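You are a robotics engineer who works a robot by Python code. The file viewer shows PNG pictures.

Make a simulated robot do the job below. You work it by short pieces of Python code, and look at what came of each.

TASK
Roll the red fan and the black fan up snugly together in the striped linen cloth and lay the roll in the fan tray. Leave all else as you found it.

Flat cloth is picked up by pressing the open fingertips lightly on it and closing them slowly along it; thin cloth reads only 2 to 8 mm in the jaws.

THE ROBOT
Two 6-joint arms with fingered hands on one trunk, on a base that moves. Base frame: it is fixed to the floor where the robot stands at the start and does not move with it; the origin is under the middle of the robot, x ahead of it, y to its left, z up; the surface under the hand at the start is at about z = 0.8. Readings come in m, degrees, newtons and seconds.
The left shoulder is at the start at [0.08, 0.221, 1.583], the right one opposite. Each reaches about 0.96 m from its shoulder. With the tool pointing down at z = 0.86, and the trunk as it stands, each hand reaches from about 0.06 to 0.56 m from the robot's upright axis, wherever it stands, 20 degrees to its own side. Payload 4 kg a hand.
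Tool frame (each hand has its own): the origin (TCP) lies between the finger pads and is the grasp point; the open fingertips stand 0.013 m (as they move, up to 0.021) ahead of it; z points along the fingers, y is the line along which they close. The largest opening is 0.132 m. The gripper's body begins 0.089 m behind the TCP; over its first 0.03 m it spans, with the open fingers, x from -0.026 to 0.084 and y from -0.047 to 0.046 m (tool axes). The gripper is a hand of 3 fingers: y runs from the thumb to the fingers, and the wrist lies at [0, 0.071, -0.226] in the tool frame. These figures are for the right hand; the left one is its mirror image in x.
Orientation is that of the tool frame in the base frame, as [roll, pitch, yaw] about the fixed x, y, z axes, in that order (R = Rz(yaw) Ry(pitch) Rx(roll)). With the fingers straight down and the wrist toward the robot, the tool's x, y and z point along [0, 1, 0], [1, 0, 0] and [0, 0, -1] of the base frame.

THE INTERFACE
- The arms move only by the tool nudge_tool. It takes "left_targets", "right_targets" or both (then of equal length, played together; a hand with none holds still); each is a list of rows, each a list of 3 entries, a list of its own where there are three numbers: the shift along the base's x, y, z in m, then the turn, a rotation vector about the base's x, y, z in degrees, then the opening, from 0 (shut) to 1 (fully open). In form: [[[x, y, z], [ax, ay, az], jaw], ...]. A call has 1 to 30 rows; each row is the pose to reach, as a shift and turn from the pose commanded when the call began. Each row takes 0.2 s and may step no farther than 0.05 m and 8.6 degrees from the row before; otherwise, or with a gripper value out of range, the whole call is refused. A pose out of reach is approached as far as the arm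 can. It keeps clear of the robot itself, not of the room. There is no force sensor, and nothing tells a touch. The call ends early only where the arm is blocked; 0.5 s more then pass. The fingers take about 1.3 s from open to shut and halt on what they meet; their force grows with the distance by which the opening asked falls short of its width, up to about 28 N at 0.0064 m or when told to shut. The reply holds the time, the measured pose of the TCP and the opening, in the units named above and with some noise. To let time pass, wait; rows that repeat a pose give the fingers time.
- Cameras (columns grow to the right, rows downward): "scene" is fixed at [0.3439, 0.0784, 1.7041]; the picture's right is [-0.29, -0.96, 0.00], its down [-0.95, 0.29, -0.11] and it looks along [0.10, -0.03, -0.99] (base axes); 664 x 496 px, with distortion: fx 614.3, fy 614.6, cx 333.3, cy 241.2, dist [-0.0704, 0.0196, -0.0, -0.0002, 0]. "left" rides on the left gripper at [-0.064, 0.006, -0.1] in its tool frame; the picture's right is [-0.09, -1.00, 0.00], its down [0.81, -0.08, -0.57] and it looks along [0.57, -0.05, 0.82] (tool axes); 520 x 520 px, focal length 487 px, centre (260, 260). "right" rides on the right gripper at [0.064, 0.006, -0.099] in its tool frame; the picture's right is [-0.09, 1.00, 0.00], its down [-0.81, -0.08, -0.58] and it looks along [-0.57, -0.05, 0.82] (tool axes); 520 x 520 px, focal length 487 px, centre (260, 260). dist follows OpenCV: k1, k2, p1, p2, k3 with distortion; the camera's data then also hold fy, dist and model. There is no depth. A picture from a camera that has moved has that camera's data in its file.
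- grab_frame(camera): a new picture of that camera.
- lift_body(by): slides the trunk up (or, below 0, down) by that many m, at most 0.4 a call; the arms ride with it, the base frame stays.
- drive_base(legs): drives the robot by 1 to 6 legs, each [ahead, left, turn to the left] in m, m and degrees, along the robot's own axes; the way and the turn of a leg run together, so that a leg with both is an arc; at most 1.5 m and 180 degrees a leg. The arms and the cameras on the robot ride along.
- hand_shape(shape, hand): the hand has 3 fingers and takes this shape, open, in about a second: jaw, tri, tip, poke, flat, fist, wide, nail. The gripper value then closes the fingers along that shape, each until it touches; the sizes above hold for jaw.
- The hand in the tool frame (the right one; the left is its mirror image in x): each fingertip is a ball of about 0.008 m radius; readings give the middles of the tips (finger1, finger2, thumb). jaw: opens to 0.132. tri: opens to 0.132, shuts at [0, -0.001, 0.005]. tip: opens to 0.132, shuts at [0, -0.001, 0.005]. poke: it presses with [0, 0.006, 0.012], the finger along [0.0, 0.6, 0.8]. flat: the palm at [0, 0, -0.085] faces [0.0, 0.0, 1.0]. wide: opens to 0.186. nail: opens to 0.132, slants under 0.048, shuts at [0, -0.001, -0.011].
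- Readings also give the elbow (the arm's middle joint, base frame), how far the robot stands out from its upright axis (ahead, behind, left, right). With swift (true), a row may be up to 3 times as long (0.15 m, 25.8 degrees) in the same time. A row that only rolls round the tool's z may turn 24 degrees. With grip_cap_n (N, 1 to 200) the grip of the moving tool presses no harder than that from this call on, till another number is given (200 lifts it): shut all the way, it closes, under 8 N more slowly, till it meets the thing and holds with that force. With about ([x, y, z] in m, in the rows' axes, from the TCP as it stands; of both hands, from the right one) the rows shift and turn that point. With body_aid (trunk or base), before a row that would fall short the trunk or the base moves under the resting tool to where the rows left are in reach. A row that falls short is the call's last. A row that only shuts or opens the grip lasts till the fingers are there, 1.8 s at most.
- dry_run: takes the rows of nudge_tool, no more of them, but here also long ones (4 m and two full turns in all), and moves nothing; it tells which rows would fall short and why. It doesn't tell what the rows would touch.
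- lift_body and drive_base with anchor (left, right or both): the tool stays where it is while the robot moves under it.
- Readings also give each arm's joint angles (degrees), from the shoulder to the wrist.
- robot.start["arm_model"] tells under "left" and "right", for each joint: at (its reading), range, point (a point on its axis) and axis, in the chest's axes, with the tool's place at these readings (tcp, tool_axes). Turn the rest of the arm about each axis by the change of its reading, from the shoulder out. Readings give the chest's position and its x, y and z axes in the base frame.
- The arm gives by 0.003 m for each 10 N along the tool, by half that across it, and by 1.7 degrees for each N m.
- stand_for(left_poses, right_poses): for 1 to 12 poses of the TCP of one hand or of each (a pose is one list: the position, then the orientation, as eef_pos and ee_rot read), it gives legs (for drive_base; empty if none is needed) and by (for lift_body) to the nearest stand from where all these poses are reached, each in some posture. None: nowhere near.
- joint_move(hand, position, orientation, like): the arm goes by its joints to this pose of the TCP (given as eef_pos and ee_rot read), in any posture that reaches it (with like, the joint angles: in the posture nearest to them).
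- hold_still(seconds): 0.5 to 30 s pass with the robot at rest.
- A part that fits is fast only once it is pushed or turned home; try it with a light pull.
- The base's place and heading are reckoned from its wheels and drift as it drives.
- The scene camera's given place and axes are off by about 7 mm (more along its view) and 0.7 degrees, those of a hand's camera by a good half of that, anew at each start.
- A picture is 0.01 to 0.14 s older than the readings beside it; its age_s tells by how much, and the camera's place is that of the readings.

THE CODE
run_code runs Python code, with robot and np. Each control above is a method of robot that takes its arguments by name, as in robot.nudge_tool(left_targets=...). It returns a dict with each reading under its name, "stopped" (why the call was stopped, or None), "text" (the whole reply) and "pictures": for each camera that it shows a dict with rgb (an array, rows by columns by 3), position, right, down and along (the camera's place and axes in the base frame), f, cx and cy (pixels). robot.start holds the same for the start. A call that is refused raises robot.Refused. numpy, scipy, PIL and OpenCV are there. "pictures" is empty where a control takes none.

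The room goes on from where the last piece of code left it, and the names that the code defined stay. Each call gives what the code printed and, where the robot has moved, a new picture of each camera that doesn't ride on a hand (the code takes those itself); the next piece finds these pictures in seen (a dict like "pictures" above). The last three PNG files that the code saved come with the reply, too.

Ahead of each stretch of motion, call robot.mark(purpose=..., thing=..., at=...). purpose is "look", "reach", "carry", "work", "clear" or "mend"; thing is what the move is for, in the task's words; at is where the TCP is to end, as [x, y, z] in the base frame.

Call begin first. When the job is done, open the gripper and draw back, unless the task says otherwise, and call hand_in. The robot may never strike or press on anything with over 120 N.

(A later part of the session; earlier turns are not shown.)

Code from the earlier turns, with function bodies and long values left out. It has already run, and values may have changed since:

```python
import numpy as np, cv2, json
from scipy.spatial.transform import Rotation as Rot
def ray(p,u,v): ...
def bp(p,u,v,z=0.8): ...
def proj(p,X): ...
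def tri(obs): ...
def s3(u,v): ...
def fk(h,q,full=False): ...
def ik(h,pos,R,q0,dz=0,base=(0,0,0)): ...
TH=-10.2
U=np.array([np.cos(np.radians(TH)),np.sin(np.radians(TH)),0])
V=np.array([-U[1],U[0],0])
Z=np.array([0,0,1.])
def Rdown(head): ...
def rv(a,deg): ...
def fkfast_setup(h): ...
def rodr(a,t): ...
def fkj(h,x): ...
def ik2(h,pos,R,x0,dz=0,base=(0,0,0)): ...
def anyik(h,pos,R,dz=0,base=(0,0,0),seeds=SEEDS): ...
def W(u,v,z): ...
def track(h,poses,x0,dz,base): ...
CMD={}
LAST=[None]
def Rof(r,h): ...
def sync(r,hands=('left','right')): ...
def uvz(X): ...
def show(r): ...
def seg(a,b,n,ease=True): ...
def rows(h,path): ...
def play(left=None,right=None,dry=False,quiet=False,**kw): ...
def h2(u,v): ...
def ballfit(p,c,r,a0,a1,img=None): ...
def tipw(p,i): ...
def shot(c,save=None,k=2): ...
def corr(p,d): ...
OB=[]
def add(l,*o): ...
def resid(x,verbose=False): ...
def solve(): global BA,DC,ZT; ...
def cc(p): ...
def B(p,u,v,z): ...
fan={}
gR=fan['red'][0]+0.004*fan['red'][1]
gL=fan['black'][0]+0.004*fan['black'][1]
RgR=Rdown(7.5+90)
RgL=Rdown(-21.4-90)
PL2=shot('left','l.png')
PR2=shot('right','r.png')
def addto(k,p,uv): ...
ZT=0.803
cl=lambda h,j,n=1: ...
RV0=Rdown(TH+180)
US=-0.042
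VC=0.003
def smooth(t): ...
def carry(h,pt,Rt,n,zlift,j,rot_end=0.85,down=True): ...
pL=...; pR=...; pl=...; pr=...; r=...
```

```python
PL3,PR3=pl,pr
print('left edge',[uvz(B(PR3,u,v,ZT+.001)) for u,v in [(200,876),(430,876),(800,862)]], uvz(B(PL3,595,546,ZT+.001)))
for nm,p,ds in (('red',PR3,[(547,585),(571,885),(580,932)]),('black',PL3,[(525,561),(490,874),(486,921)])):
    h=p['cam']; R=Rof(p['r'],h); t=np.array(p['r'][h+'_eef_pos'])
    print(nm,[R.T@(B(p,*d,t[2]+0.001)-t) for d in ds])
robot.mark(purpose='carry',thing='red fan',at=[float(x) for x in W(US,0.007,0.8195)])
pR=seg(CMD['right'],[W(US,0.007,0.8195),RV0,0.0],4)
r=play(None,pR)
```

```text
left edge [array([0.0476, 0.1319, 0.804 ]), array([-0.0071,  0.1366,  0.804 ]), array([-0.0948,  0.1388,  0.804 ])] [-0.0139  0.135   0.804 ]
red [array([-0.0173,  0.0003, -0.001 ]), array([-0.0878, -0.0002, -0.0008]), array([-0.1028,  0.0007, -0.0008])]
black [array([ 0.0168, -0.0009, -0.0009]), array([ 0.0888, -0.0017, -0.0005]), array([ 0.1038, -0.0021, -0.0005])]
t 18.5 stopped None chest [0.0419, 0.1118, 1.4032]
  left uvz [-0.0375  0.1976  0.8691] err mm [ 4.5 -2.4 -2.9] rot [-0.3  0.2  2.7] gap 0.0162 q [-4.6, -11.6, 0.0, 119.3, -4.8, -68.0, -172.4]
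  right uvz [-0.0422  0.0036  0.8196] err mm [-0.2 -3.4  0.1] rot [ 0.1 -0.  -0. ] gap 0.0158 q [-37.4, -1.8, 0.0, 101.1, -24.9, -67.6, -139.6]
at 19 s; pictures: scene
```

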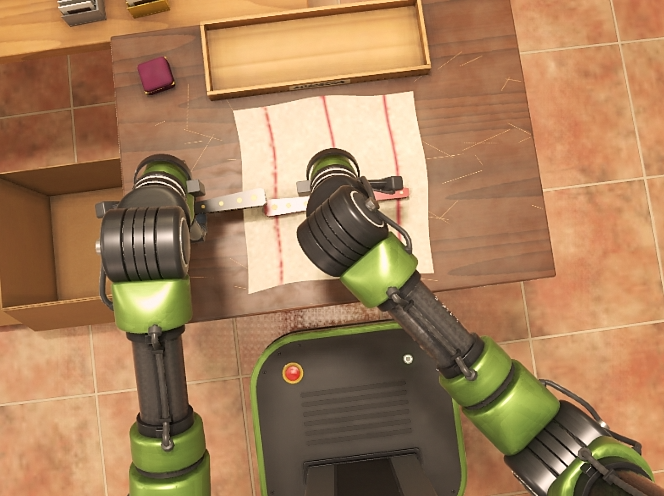

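```python
p_before=shot('right')
robot.mark(purpose='clear',thing='red fan',at=[float(x) for x in CMD['right'][0]])
r=play(None,cl('right',0.26))
pr=shot('right','r.png'); pl=shot('left','l.png')
def dots(p,box=None):
    a=p['rgb'].astype(int); m=((a[:,:,1]>150)&(a[:,:,0]>180)&(a[:,:,2]<a[:,:,1]-25)).astype(np.uint8)
    n,l,st,c=cv2.connectedComponentsWithStats(m)
    return [tuple(np.round(c[i],1)) for i in range(1,n) if 80<st[i,4]<500 and abs(c[i][0]-275)<30]
print(dots(p_before),dots(pr))
```

```text
t 19.8 stopped None chest [0.0418, 0.1118, 1.4032]
  left uvz [-0.0376  0.1976  0.8691] err mm [ 4.4 -2.4 -2.9] rot [-0.3  0.2  2.7] gap 0.0162 q [-4.6, -11.6, 0.0, 119.2, -4.8, -68.0, -172.4]
  right uvz [-0.0423  0.0042  0.8186] err mm [-0.3 -2.8 -0.9] rot [ 0.1 -0.1 -0. ] gap 0.0336 q [-37.5, -1.8, 0.0, 101.1, -24.9, -67.6, -139.5]
[(np.float64(276.8), np.float64(355.0)), (np.float64(281.4), np.float64(407.3)), (np.float64(284.5), np.float64(443.1))] [(np.float64(269.8), np.float64(288.6)), (np.float64(275.1), np.float64(351.0)), (np.float64(279.5), np.float64(402.8)), (np.float64(282.5), np.float64(438.0)), (np.float64(270.8), np.float64(467.0))]
at 20 s; pictures: scene, r.png, l.png
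```

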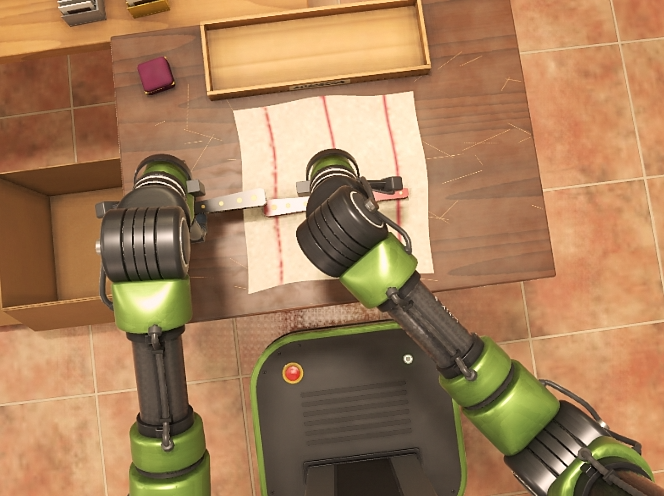

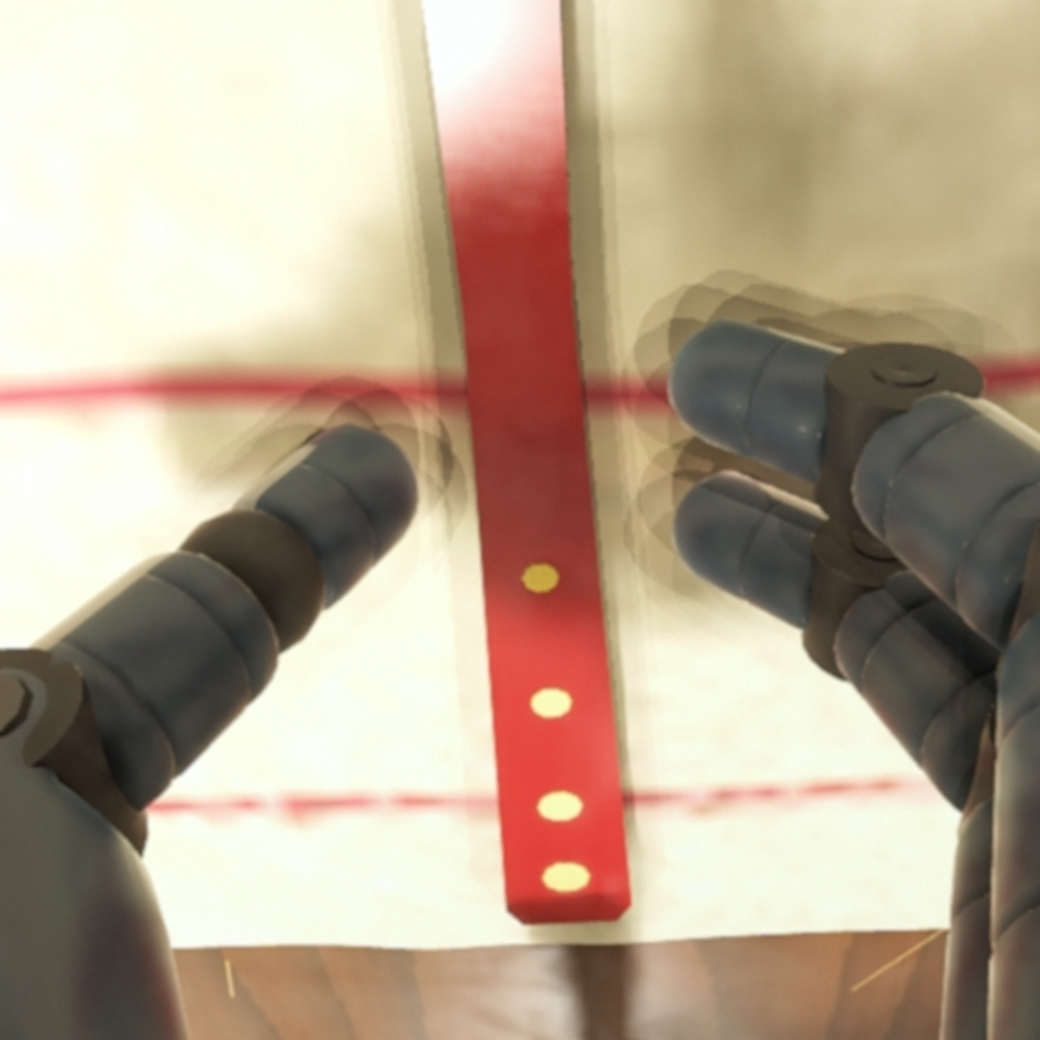

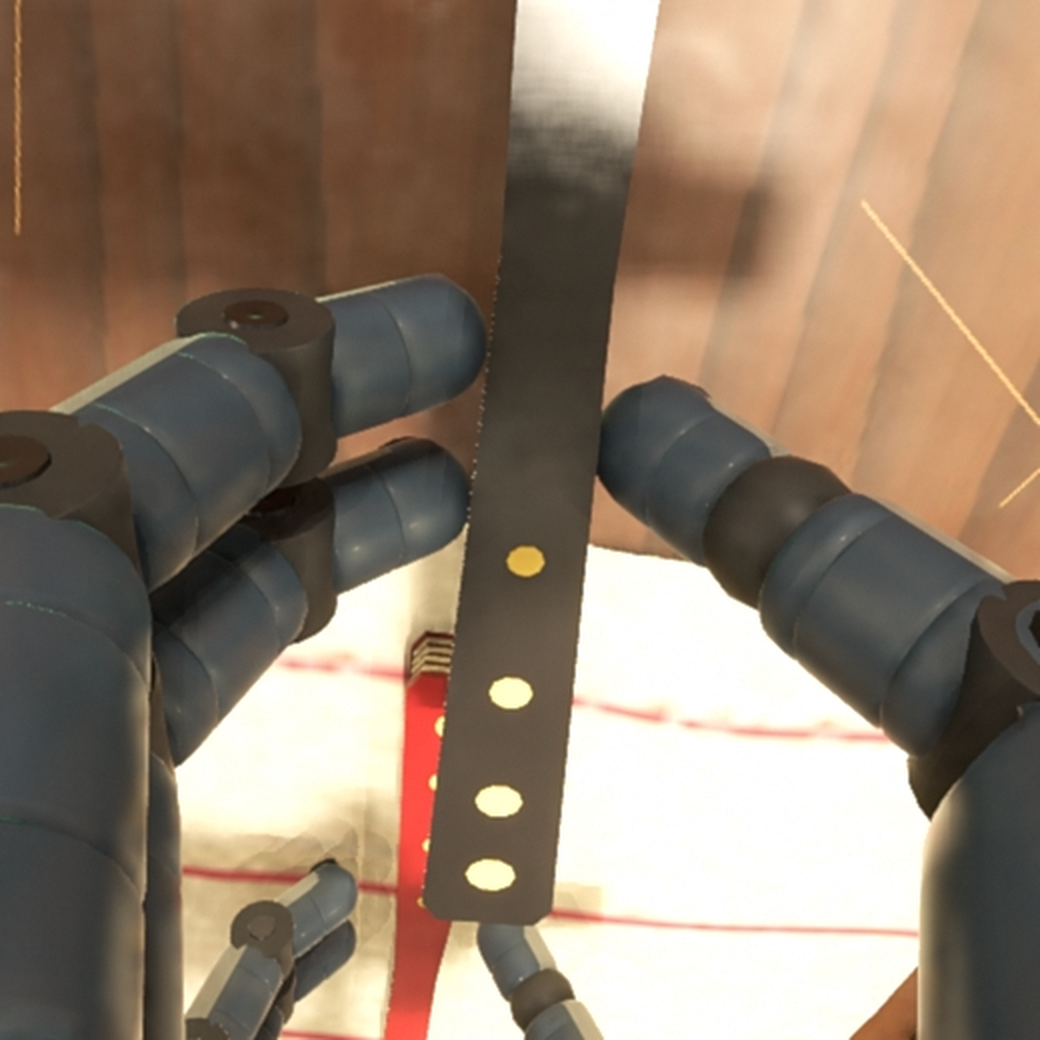

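```python
PR4=pr
print('red dots',[uvz(B(PR4,*d,ZT+0.0165)) for d in [(540,577),(566,877),(570,922)]])
pR=seg(CMD['right'],[CMD['right'][0]+[0,0,0.035]-0.004*V,RV0,0.26],3,False); pR+=seg(pR[-1],[W(-0.125,-0.145,0.865),RV0,0.26],9)
pL=cl('left',0,3)+seg(CMD['left'],[W(US,-0.003,0.850),RV0,0.0],9)
robot.mark(purpose='carry',thing='black fan',at=[float(x) for x in W(US,-0.003,0.834)])
r=play(pL,pR)
pl=shot('left','l.png');pr=shot('right','r.png')
```

```text
red dots [array([-0.04  ,  0.0197,  0.8195]), array([-0.0397,  0.0892,  0.8195]), array([-0.0396,  0.1033,  0.8195])]
t 22.8 stopped None chest [0.0414, 0.1099, 1.4027]
  left uvz [-0.0364 -0.0036  0.8471] err mm [ 5.6 -0.6 -2.9] rot [-0.2  0.1  2.7] gap 0.0162 q [-37.1, -0.4, 0.0, 104.3, -25.3, -72.8, -139.4]
  right uvz [-0.1244 -0.148   0.8648] err mm [ 0.6 -3.  -0.2] rot [0.2 0.  0.1] gap 0.0338 q [-19.0, -24.0, 0.0, 127.9, -13.1, -65.9, -159.7]
at 23 s; pictures: scene, l.png, r.png
```

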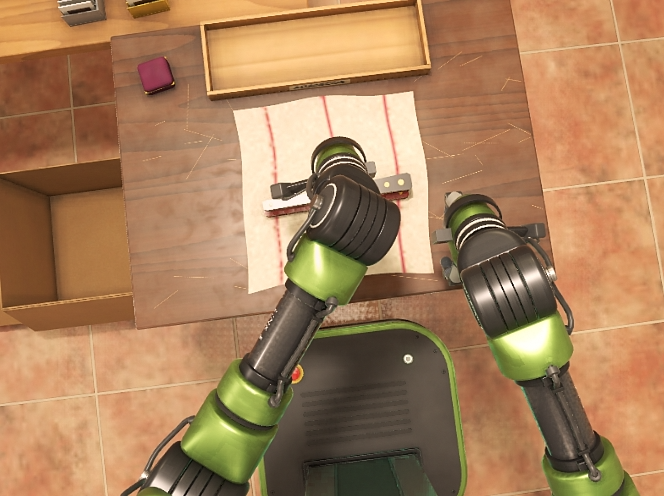

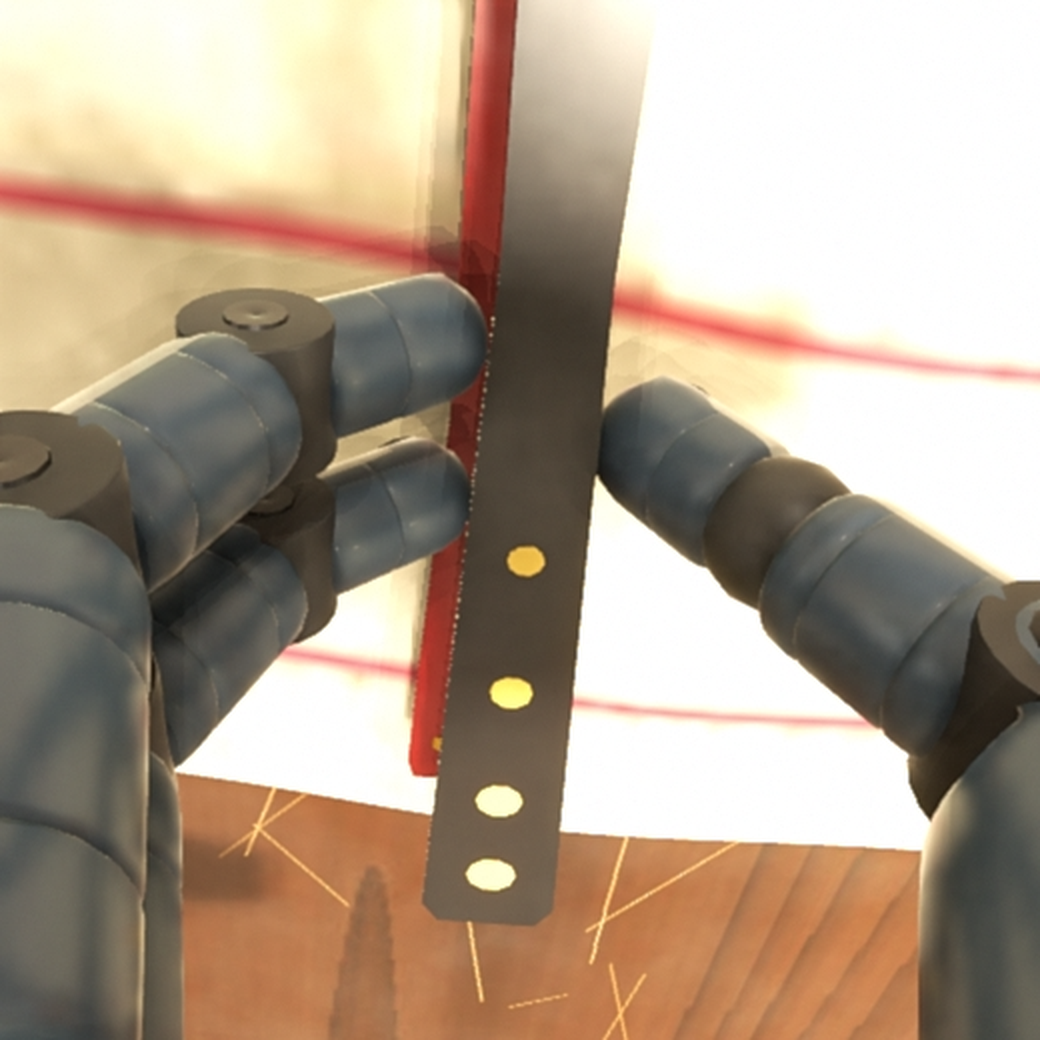

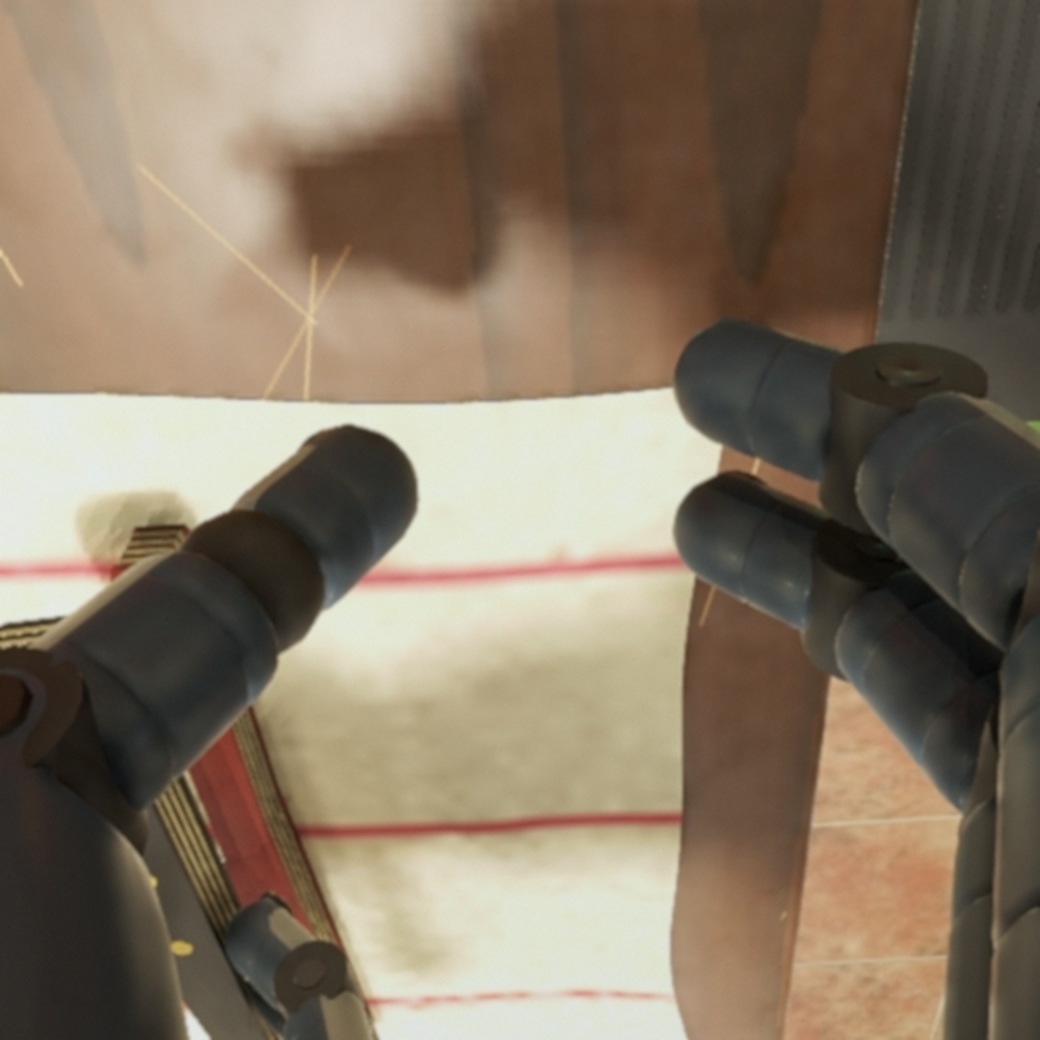

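```python
PL5,PR5=pl,pr
sync(LAST[0],['left'])
zr=ZT+0.0165
print('red near edge',[uvz(B(PL5,*d,zr)) for d in [(477,0),(468,150),(450,440),(432,580),(411,765)]],'pivot',uvz(B(PL5,442,744,zr)))
zb=CMD['left'][0][2]+0.001
print('black near edge',[uvz(B(PL5,*d,zb)) for d in [(517,0),(503,220),(468,540),(426,905)]])
print('black far edge',[uvz(B(PL5,*d,zb)) for d in [(654,30),(624,220),(593,540),(552,910)]])
print('black dots',[uvz(B(PL5,*d,zb)) for d in [(525,561),(490,874)]])
print('cloth near edge R cam',[uvz(B(PR5,*d,ZT+.001)) for d in [(720,450),(695,580),(684,700),(681,820),(671,950),(688,1035)]])
```

```text
red near edge [array([-0.048 ,  0.0406,  0.8195]), array([-0.0472,  0.023 ,  0.8195]), array([-0.0451, -0.0217,  0.8195]), array([-0.0453, -0.0508,  0.8195]), array([-0.0452, -0.1005,  0.8195])] pivot [-0.0395 -0.0932  0.8195]
black near edge [array([-0.0436,  0.0453,  0.8481]), array([-0.0421,  0.0242,  0.8481]), array([-0.0411, -0.0192,  0.8481]), array([-0.0394, -0.1046,  0.8481])]
black far edge [array([-0.0302,  0.0446,  0.8481]), array([-0.0293,  0.0261,  0.8481]), array([-0.0246, -0.0168,  0.8481]), array([-0.0161, -0.1026,  0.8481])]
black dots [array([-0.033 , -0.0216,  0.8481]), array([-0.0289, -0.0932,  0.8481])]
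cloth near edge R cam [array([-0.1586, -0.113 ,  0.804 ]), array([-0.1542, -0.0798,  0.804 ]), array([-0.1523, -0.0426,  0.804 ]), array([-0.1521,  0.0032,  0.804 ]), array([-0.1497,  0.0656,  0.804 ]), array([-0.1557,  0.1173,  0.804 ])]
at 23 s; pictures: none, as the robot has not moved
```

```python
p0=uvz(CMD['left'][0]); tgt=[W(p0[0]-0.0056,p0[1]+0.002,0.834),rv(Z,-3.3)@CMD['left'][1],0.0]
mid=[tgt[0]+[0,0,0.007],tgt[1],0.0]
pL=seg(CMD['left'],mid,3,False)+seg(mid,tgt,2,False)
robot.mark(purpose='carry',thing='black fan',at=[float(x) for x in tgt[0]])
r=play(pL,None)
pl=shot('left','l.png');pr=shot('right','r.png')
```

```text
t 24.2 stopped None chest [0.0414, 0.11, 1.4027]
  left uvz [-0.0428 -0.0033  0.8354] err mm [-0.7 -1.7  1.4] rot [ 0.1 -0.1  0.1] gap 0.0166 q [-37.1, -2.0, 0.0, 104.0, -23.9, -69.6, -141.7]
  right uvz [-0.1242 -0.1478  0.8649] err mm [ 0.8 -2.8 -0.1] rot [0.1 0.  0.1] gap 0.0338 q [-19.1, -24.0, 0.0, 127.9, -13.1, -66.0, -159.7]
at 24 s; pictures: scene, l.png, r.png
```

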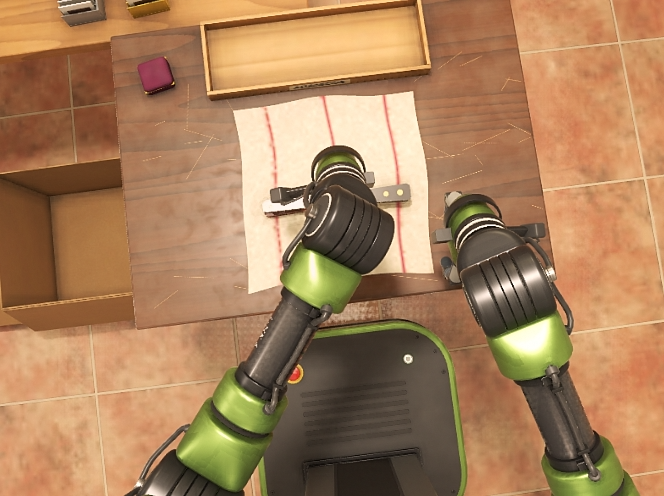

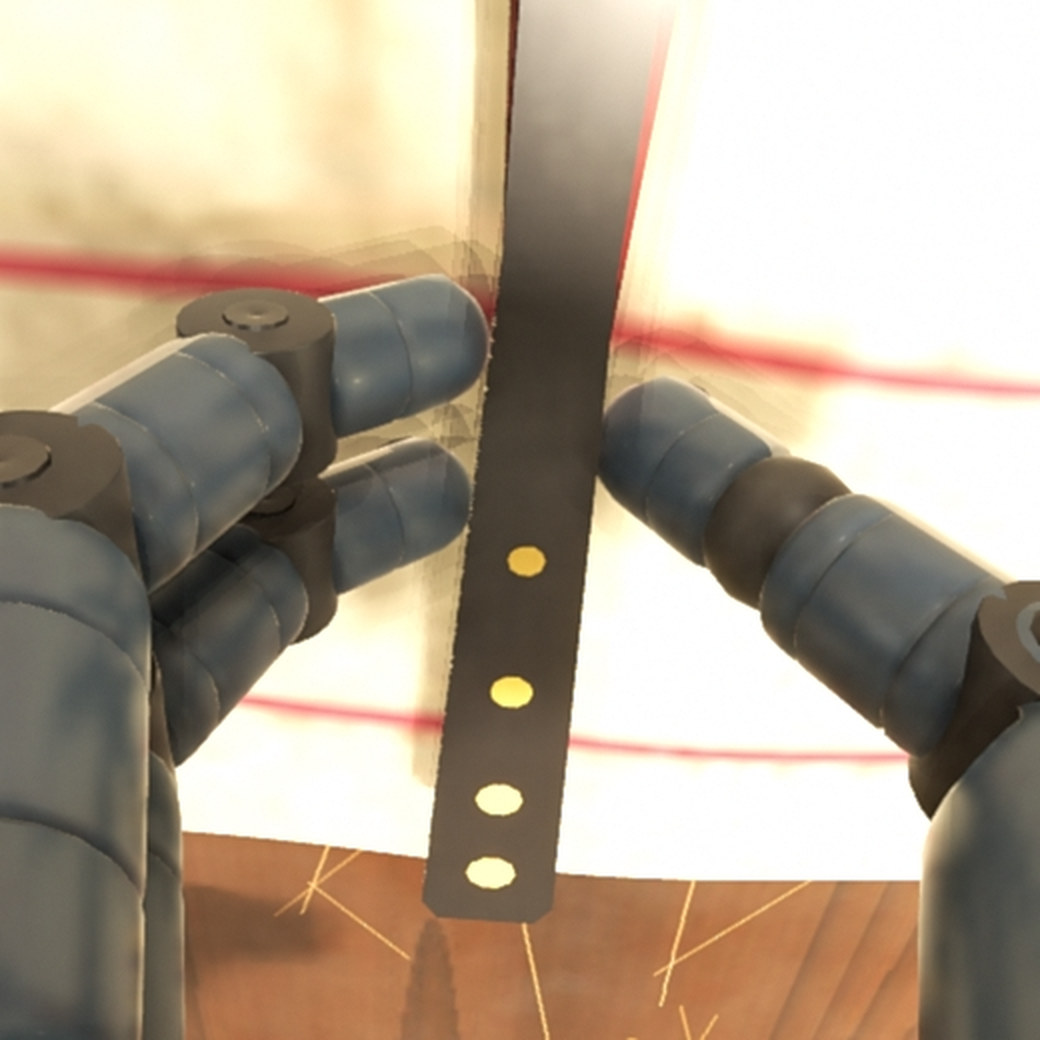

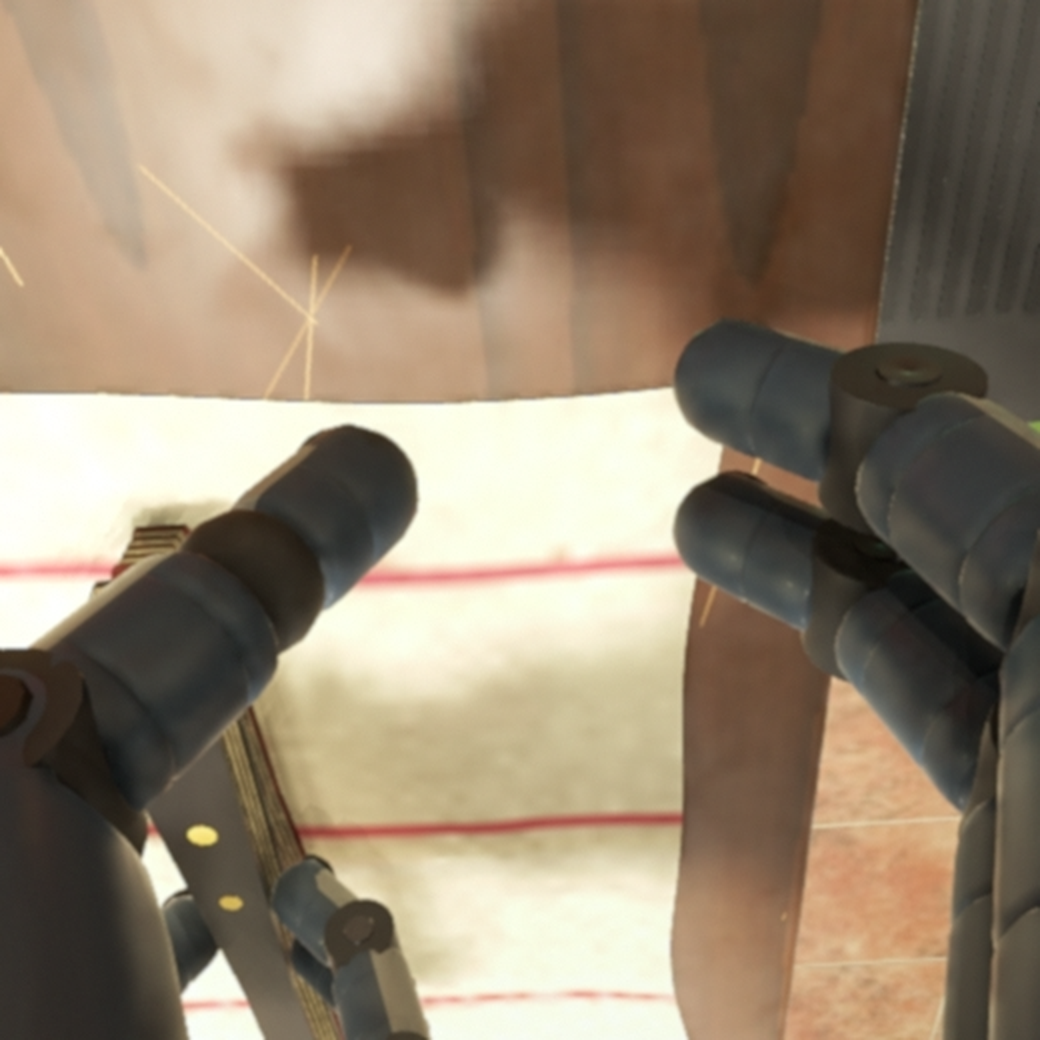

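```python
robot.mark(purpose='clear',thing='black fan',at=[float(x) for x in CMD['left'][0]+[0,0,0.03]])
r=play(cl('left',0.24),None,quiet=True)
pl=shot('left')
robot.mark(purpose='reach',thing='striped linen cloth',at=[float(x) for x in W(-0.127,-0.070,0.83)])
up=[CMD['left'][0]+[0,0,0.028],CMD['left'][1],0.24]
def bez(a,m,b,n):
    out=[]; w=Rot.from_matrix(b[1]@a[1].T).as_rotvec()
    for i in range(1,n+1):
        t=i/n; t=0.5*t+0.5*smooth(t)
        out.append([(1-t)**2*a[0]+2*t*(1-t)*np.array(m)+t*t*b[0],Rot.from_rotvec(w*t).as_matrix()@a[1],a[2]+(b[2]-a[2])*t])
    return out
pL=seg(CMD['left'],up,2,False)+bez(up,W(-0.11,0.06,0.875),[W(-0.124,0.078,0.832),RV0,0.24],9)
pR=cl('right',0.26,4)+seg(CMD['right'],[W(-0.127,-0.070,0.832),RV0,0.26],7)
r=play(pL,pR)
pl=shot('left','l.png');pr=shot('right','r.png')
print(r['left_fingertips'],r['right_fingertips'])
```

```text
t 28.2 stopped None chest [0.0428, 0.1114, 1.4024]
  left uvz [-0.1256  0.0775  0.8328] err mm [-1.6 -0.5  0.8] rot [ 0.3 -0.1 -0.1] gap 0.0315 q [-34.4, -19.4, 0.0, 119.5, -23.4, -67.1, -143.1]
  right uvz [-0.127  -0.0735  0.833 ] err mm [-0.  -3.5  1. ] rot [0.1 0.  0.1] gap 0.0338 q [-35.2, -19.1, 0.0, 119.1, -23.6, -67.4, -142.0]
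[[-0.0122, 0.0228, 0.0049], [0.0126, 0.0241, 0.005], [0.0006, -0.0257, 0.0043]] [[0.012, 0.025, 0.0054], [-0.0117, 0.025, 0.0056], [-0.0006, -0.0253, 0.0039]]
at 28 s; pictures: scene, l.png, r.png
```

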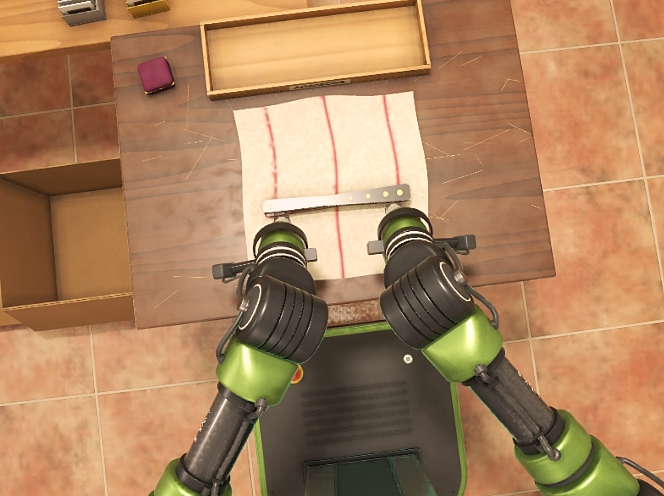

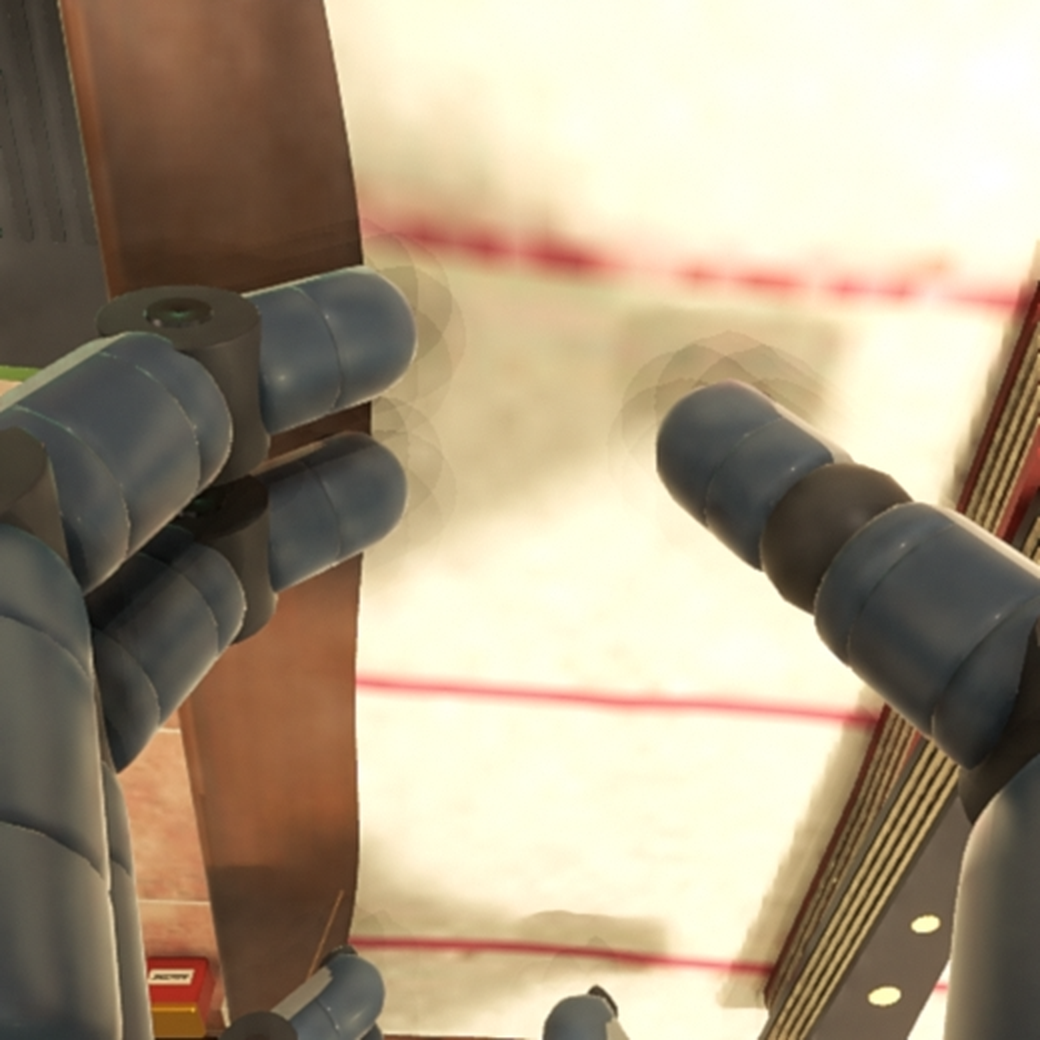

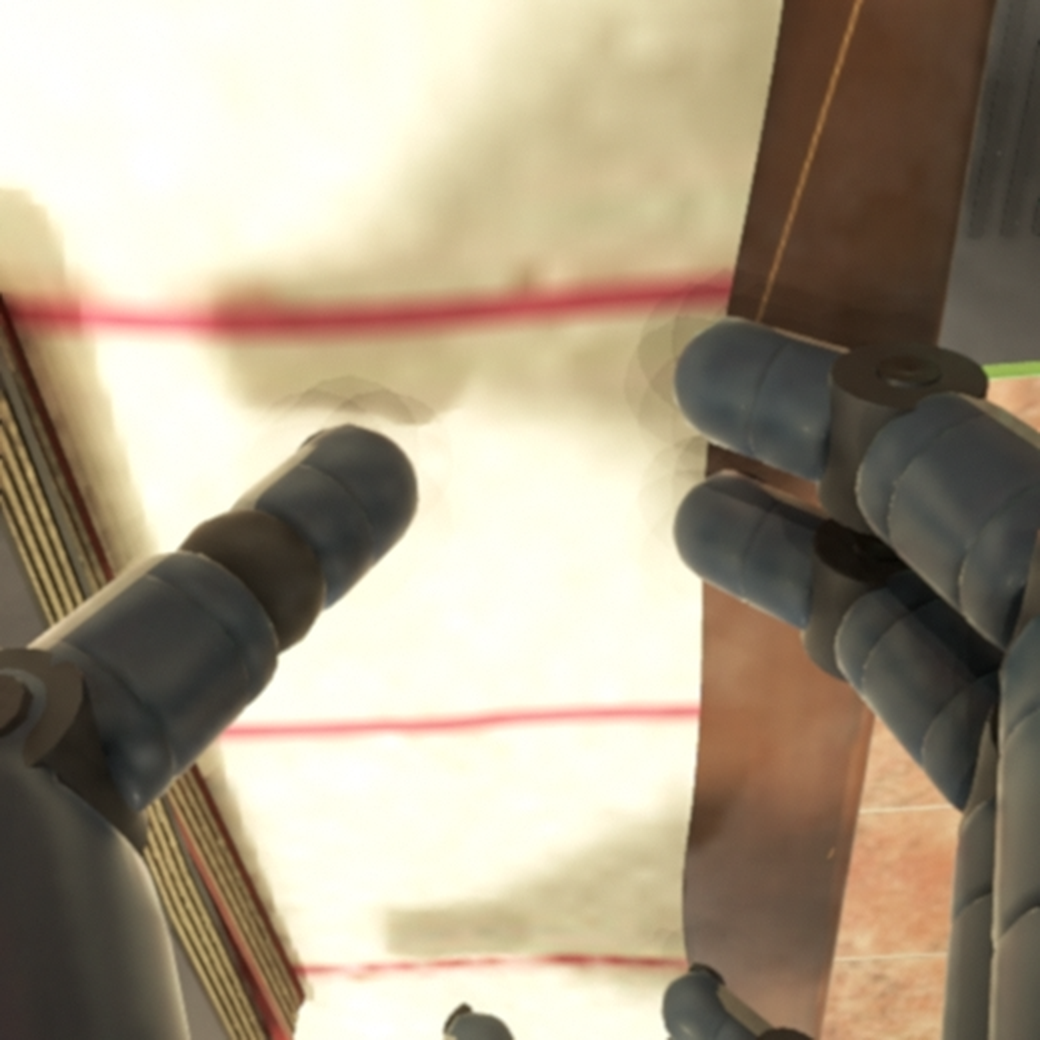

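```python
PL6,PR6=pl,pr
print([uvz(B(PL6,*d,ZT+.001)) for d in [(359,230),(371,410),(360,580)]])
print([uvz(B(PR6,*d,ZT+.001)) for d in [(729,300),(707,460),(703,600)]])
sync(LAST[0])
robot.mark(purpose='reach',thing='striped linen cloth',at=[float(x) for x in W(-0.1235,-0.0735,0.8155)])
pL=seg(CMD['left'],[W(-0.1205,0.0775,0.8155),RV0,0.24],4)
pR=seg(CMD['right'],[W(-0.1235,-0.0735,0.8155),RV0,0.26],4)
r=play(pL,pR)
pl=shot('left','l.png');pr=shot('right','r.png')
print(r['left_fingertips'],r['right_fingertips'])
```

```text
[array([-0.1516,  0.0925,  0.804 ]), array([-0.1498,  0.0639,  0.804 ]), array([-0.1517,  0.0292,  0.804 ])]
[array([-0.1553, -0.0831,  0.804 ]), array([-0.1527, -0.0556,  0.804 ]), array([-0.1528, -0.0257,  0.804 ])]
t 29.6 stopped None chest [0.0428, 0.1114, 1.4024]
  left uvz [-0.1195  0.0758  0.8156] err mm [ 1.  -1.7  0.1] rot [-0.3  0.1 -0.2] gap 0.0315 q [-33.3, -18.9, 0.0, 116.1, -22.9, -63.9, -142.8]
  right uvz [-0.1241 -0.0727  0.8146] err mm [-0.6  0.8 -0.9] rot [0.2 0.  0.1] gap 0.0339 q [-34.9, -18.8, 0.0, 116.0, -23.9, -64.6, -141.0]
[[-0.0122, 0.0228, 0.0049], [0.0126, 0.0241, 0.005], [0.0006, -0.0257, 0.0043]] [[0.012, 0.025, 0.0054], [-0.0117, 0.025, 0.0056], [-0.0006, -0.0253, 0.0039]]
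at 30 s; pictures: scene, l.png, r.png
```

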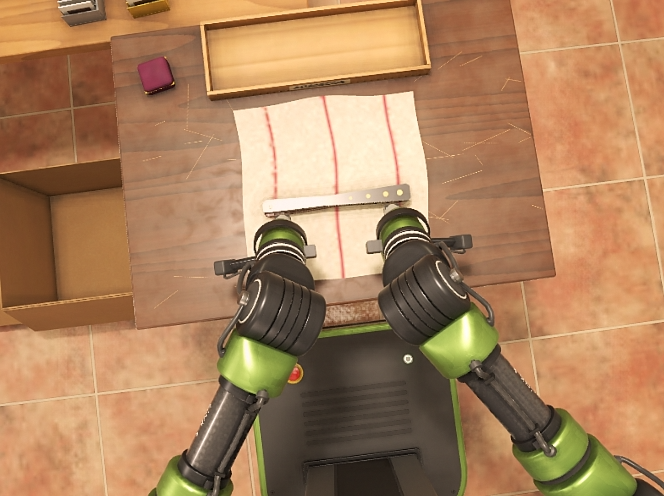

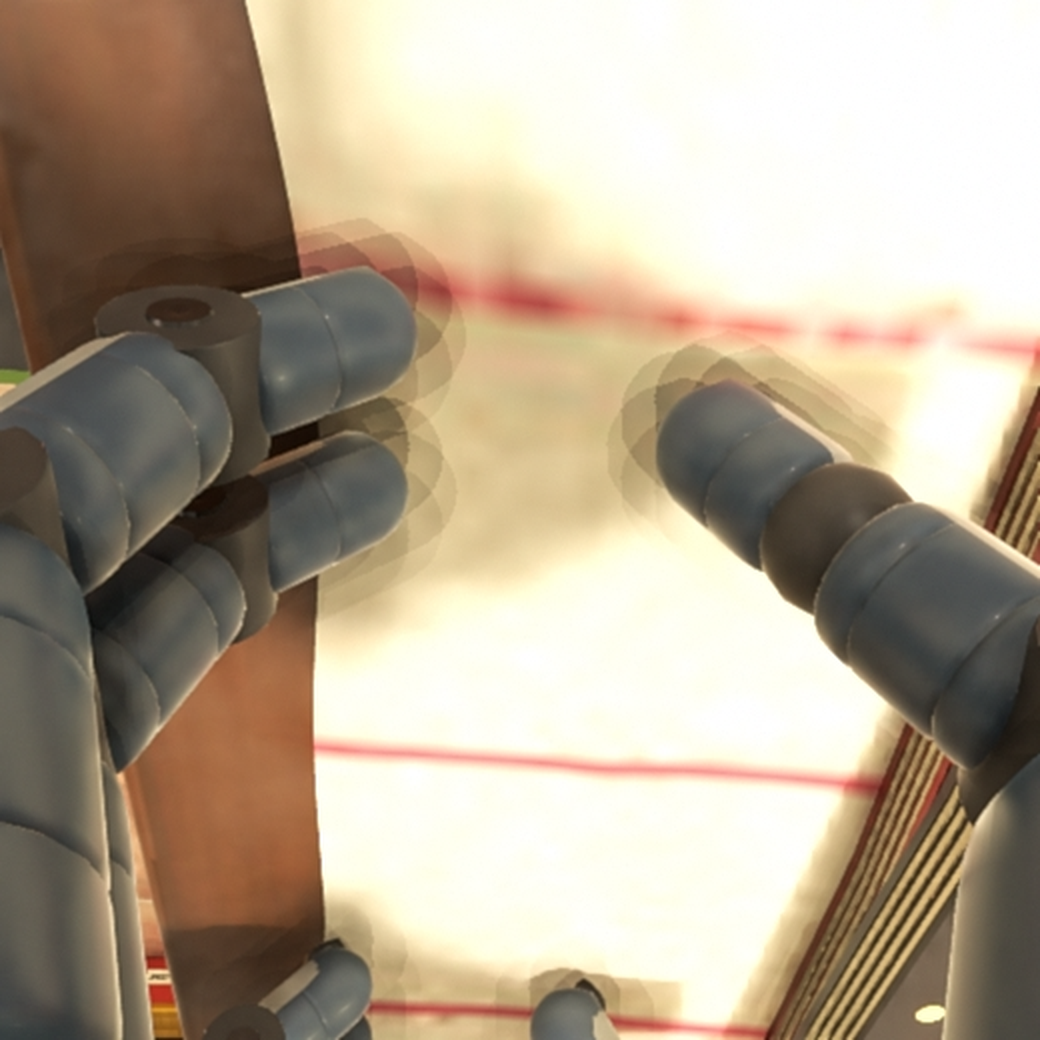

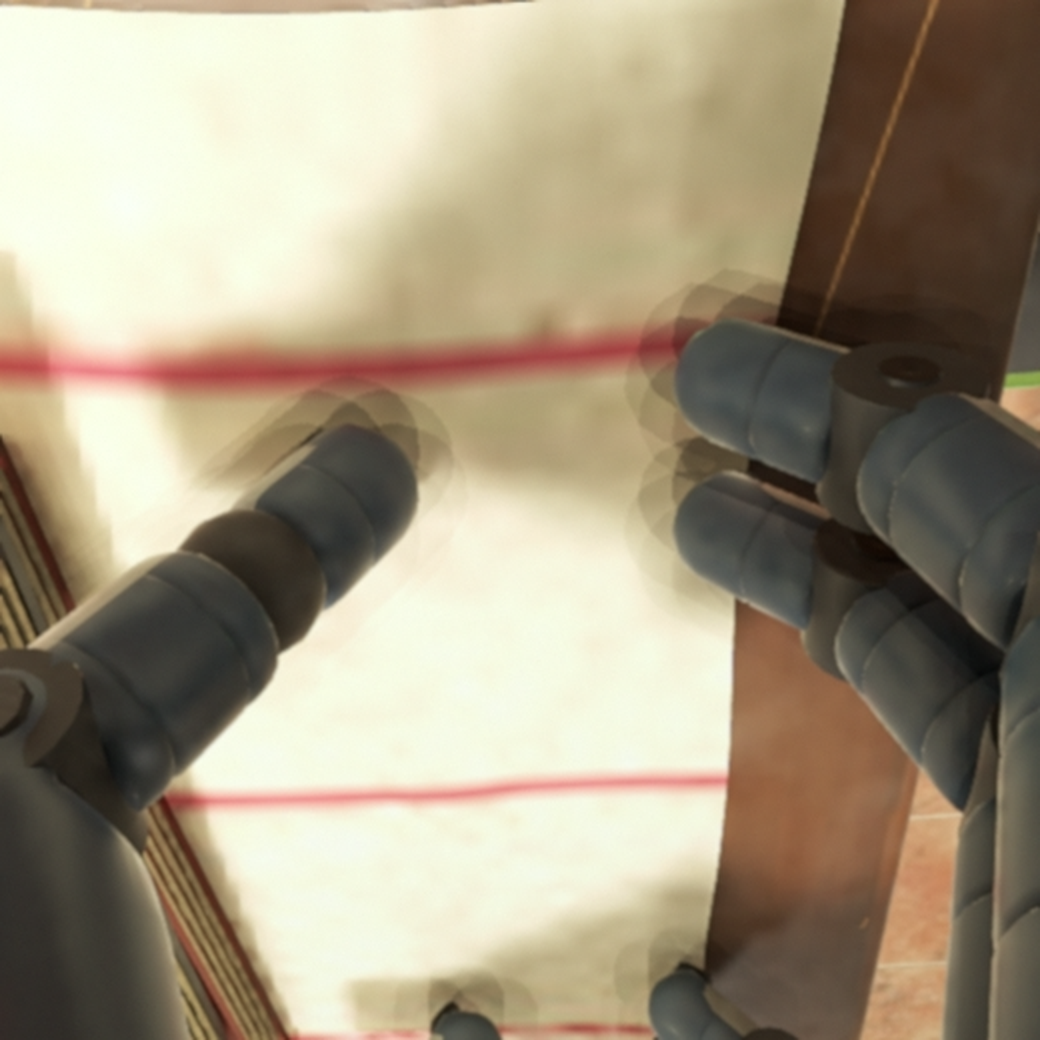

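```python
pL=seg(CMD['left'],[CMD['left'][0]-0.0025*Z,RV0,0.24],2)
pR=seg(CMD['right'],[CMD['right'][0]-0.002*Z,RV0,0.26],2)
r=play(pL,pR)
print(r['left_fingertips'],r['right_fingertips'])
```

```text
t 30.4 stopped None chest [0.0423, 0.1114, 1.4025]
  left uvz [-0.1207  0.0772  0.8141] err mm [-0.2 -0.3  1.1] rot [-0.2  0.2 -0.2] gap 0.0318 q [-33.3, -18.9, 0.0, 115.9, -22.8, -63.7, -142.8]
  right uvz [-0.1243 -0.0731  0.8149] err mm [-0.8  0.4  1.4] rot [0.1 0.1 0.2] gap 0.0339 q [-34.9, -18.8, 0.0, 115.9, -23.9, -64.5, -141.0]
[[-0.0122, 0.0228, 0.0049], [0.0126, 0.0241, 0.005], [0.0006, -0.0257, 0.0043]] [[0.012, 0.025, 0.0054], [-0.0117, 0.025, 0.0056], [-0.0006, -0.0253, 0.0039]]
at 30 s; pictures: scene
```

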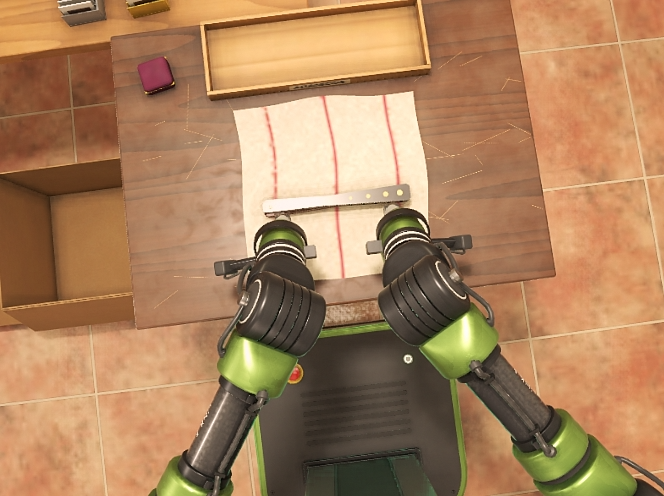

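```python
robot.mark(purpose='reach',thing='striped linen cloth',at=[float(x) for x in CMD['right'][0]+0.015*U])
def closing(h,n,du):
    p,R,j=CMD[h]; return [[p+U*du*(i+1)/n,R,j*(1-(i+1)/n)] for i in range(n)]
pL=closing('left',9,0.014); pR=closing('right',9,0.015); pL+=[pL[-1]]*2; pR+=[pR[-1]]*2
r=play(pL,pR,grip_cap_n=16)
print(r['left_fingertips'],r['right_fingertips'])
pl=shot('left','l.png');pr=shot('right','r.png')
```

```text
t 33.2 stopped None chest [0.0428, 0.1115, 1.4024]
  left uvz [-0.1057  0.0765  0.8142] err mm [ 0.8 -1.   1.2] rot [-0.2  0.1 -0.2] gap 0.0077 q [-31.7, -17.1, 0.0, 114.4, -21.9, -63.4, -144.5]
  right uvz [-0.1077 -0.0717  0.8145] err mm [0.8 1.8 1. ] rot [0.2 0.  0.2] gap 0.0 q [-33.0, -16.8, 0.0, 114.3, -22.8, -64.0, -143.1]
[[-0.0113, 0.0057, 0.0022], [0.0124, 0.0058, 0.0034], [-0.0006, -0.005, -0.0001]] [[0.012, 0.0016, 0.0051], [-0.0121, 0.0025, 0.0053], [-0.0005, -0.0024, 0.0039]]
at 33 s; pictures: scene, l.png, r.png
```

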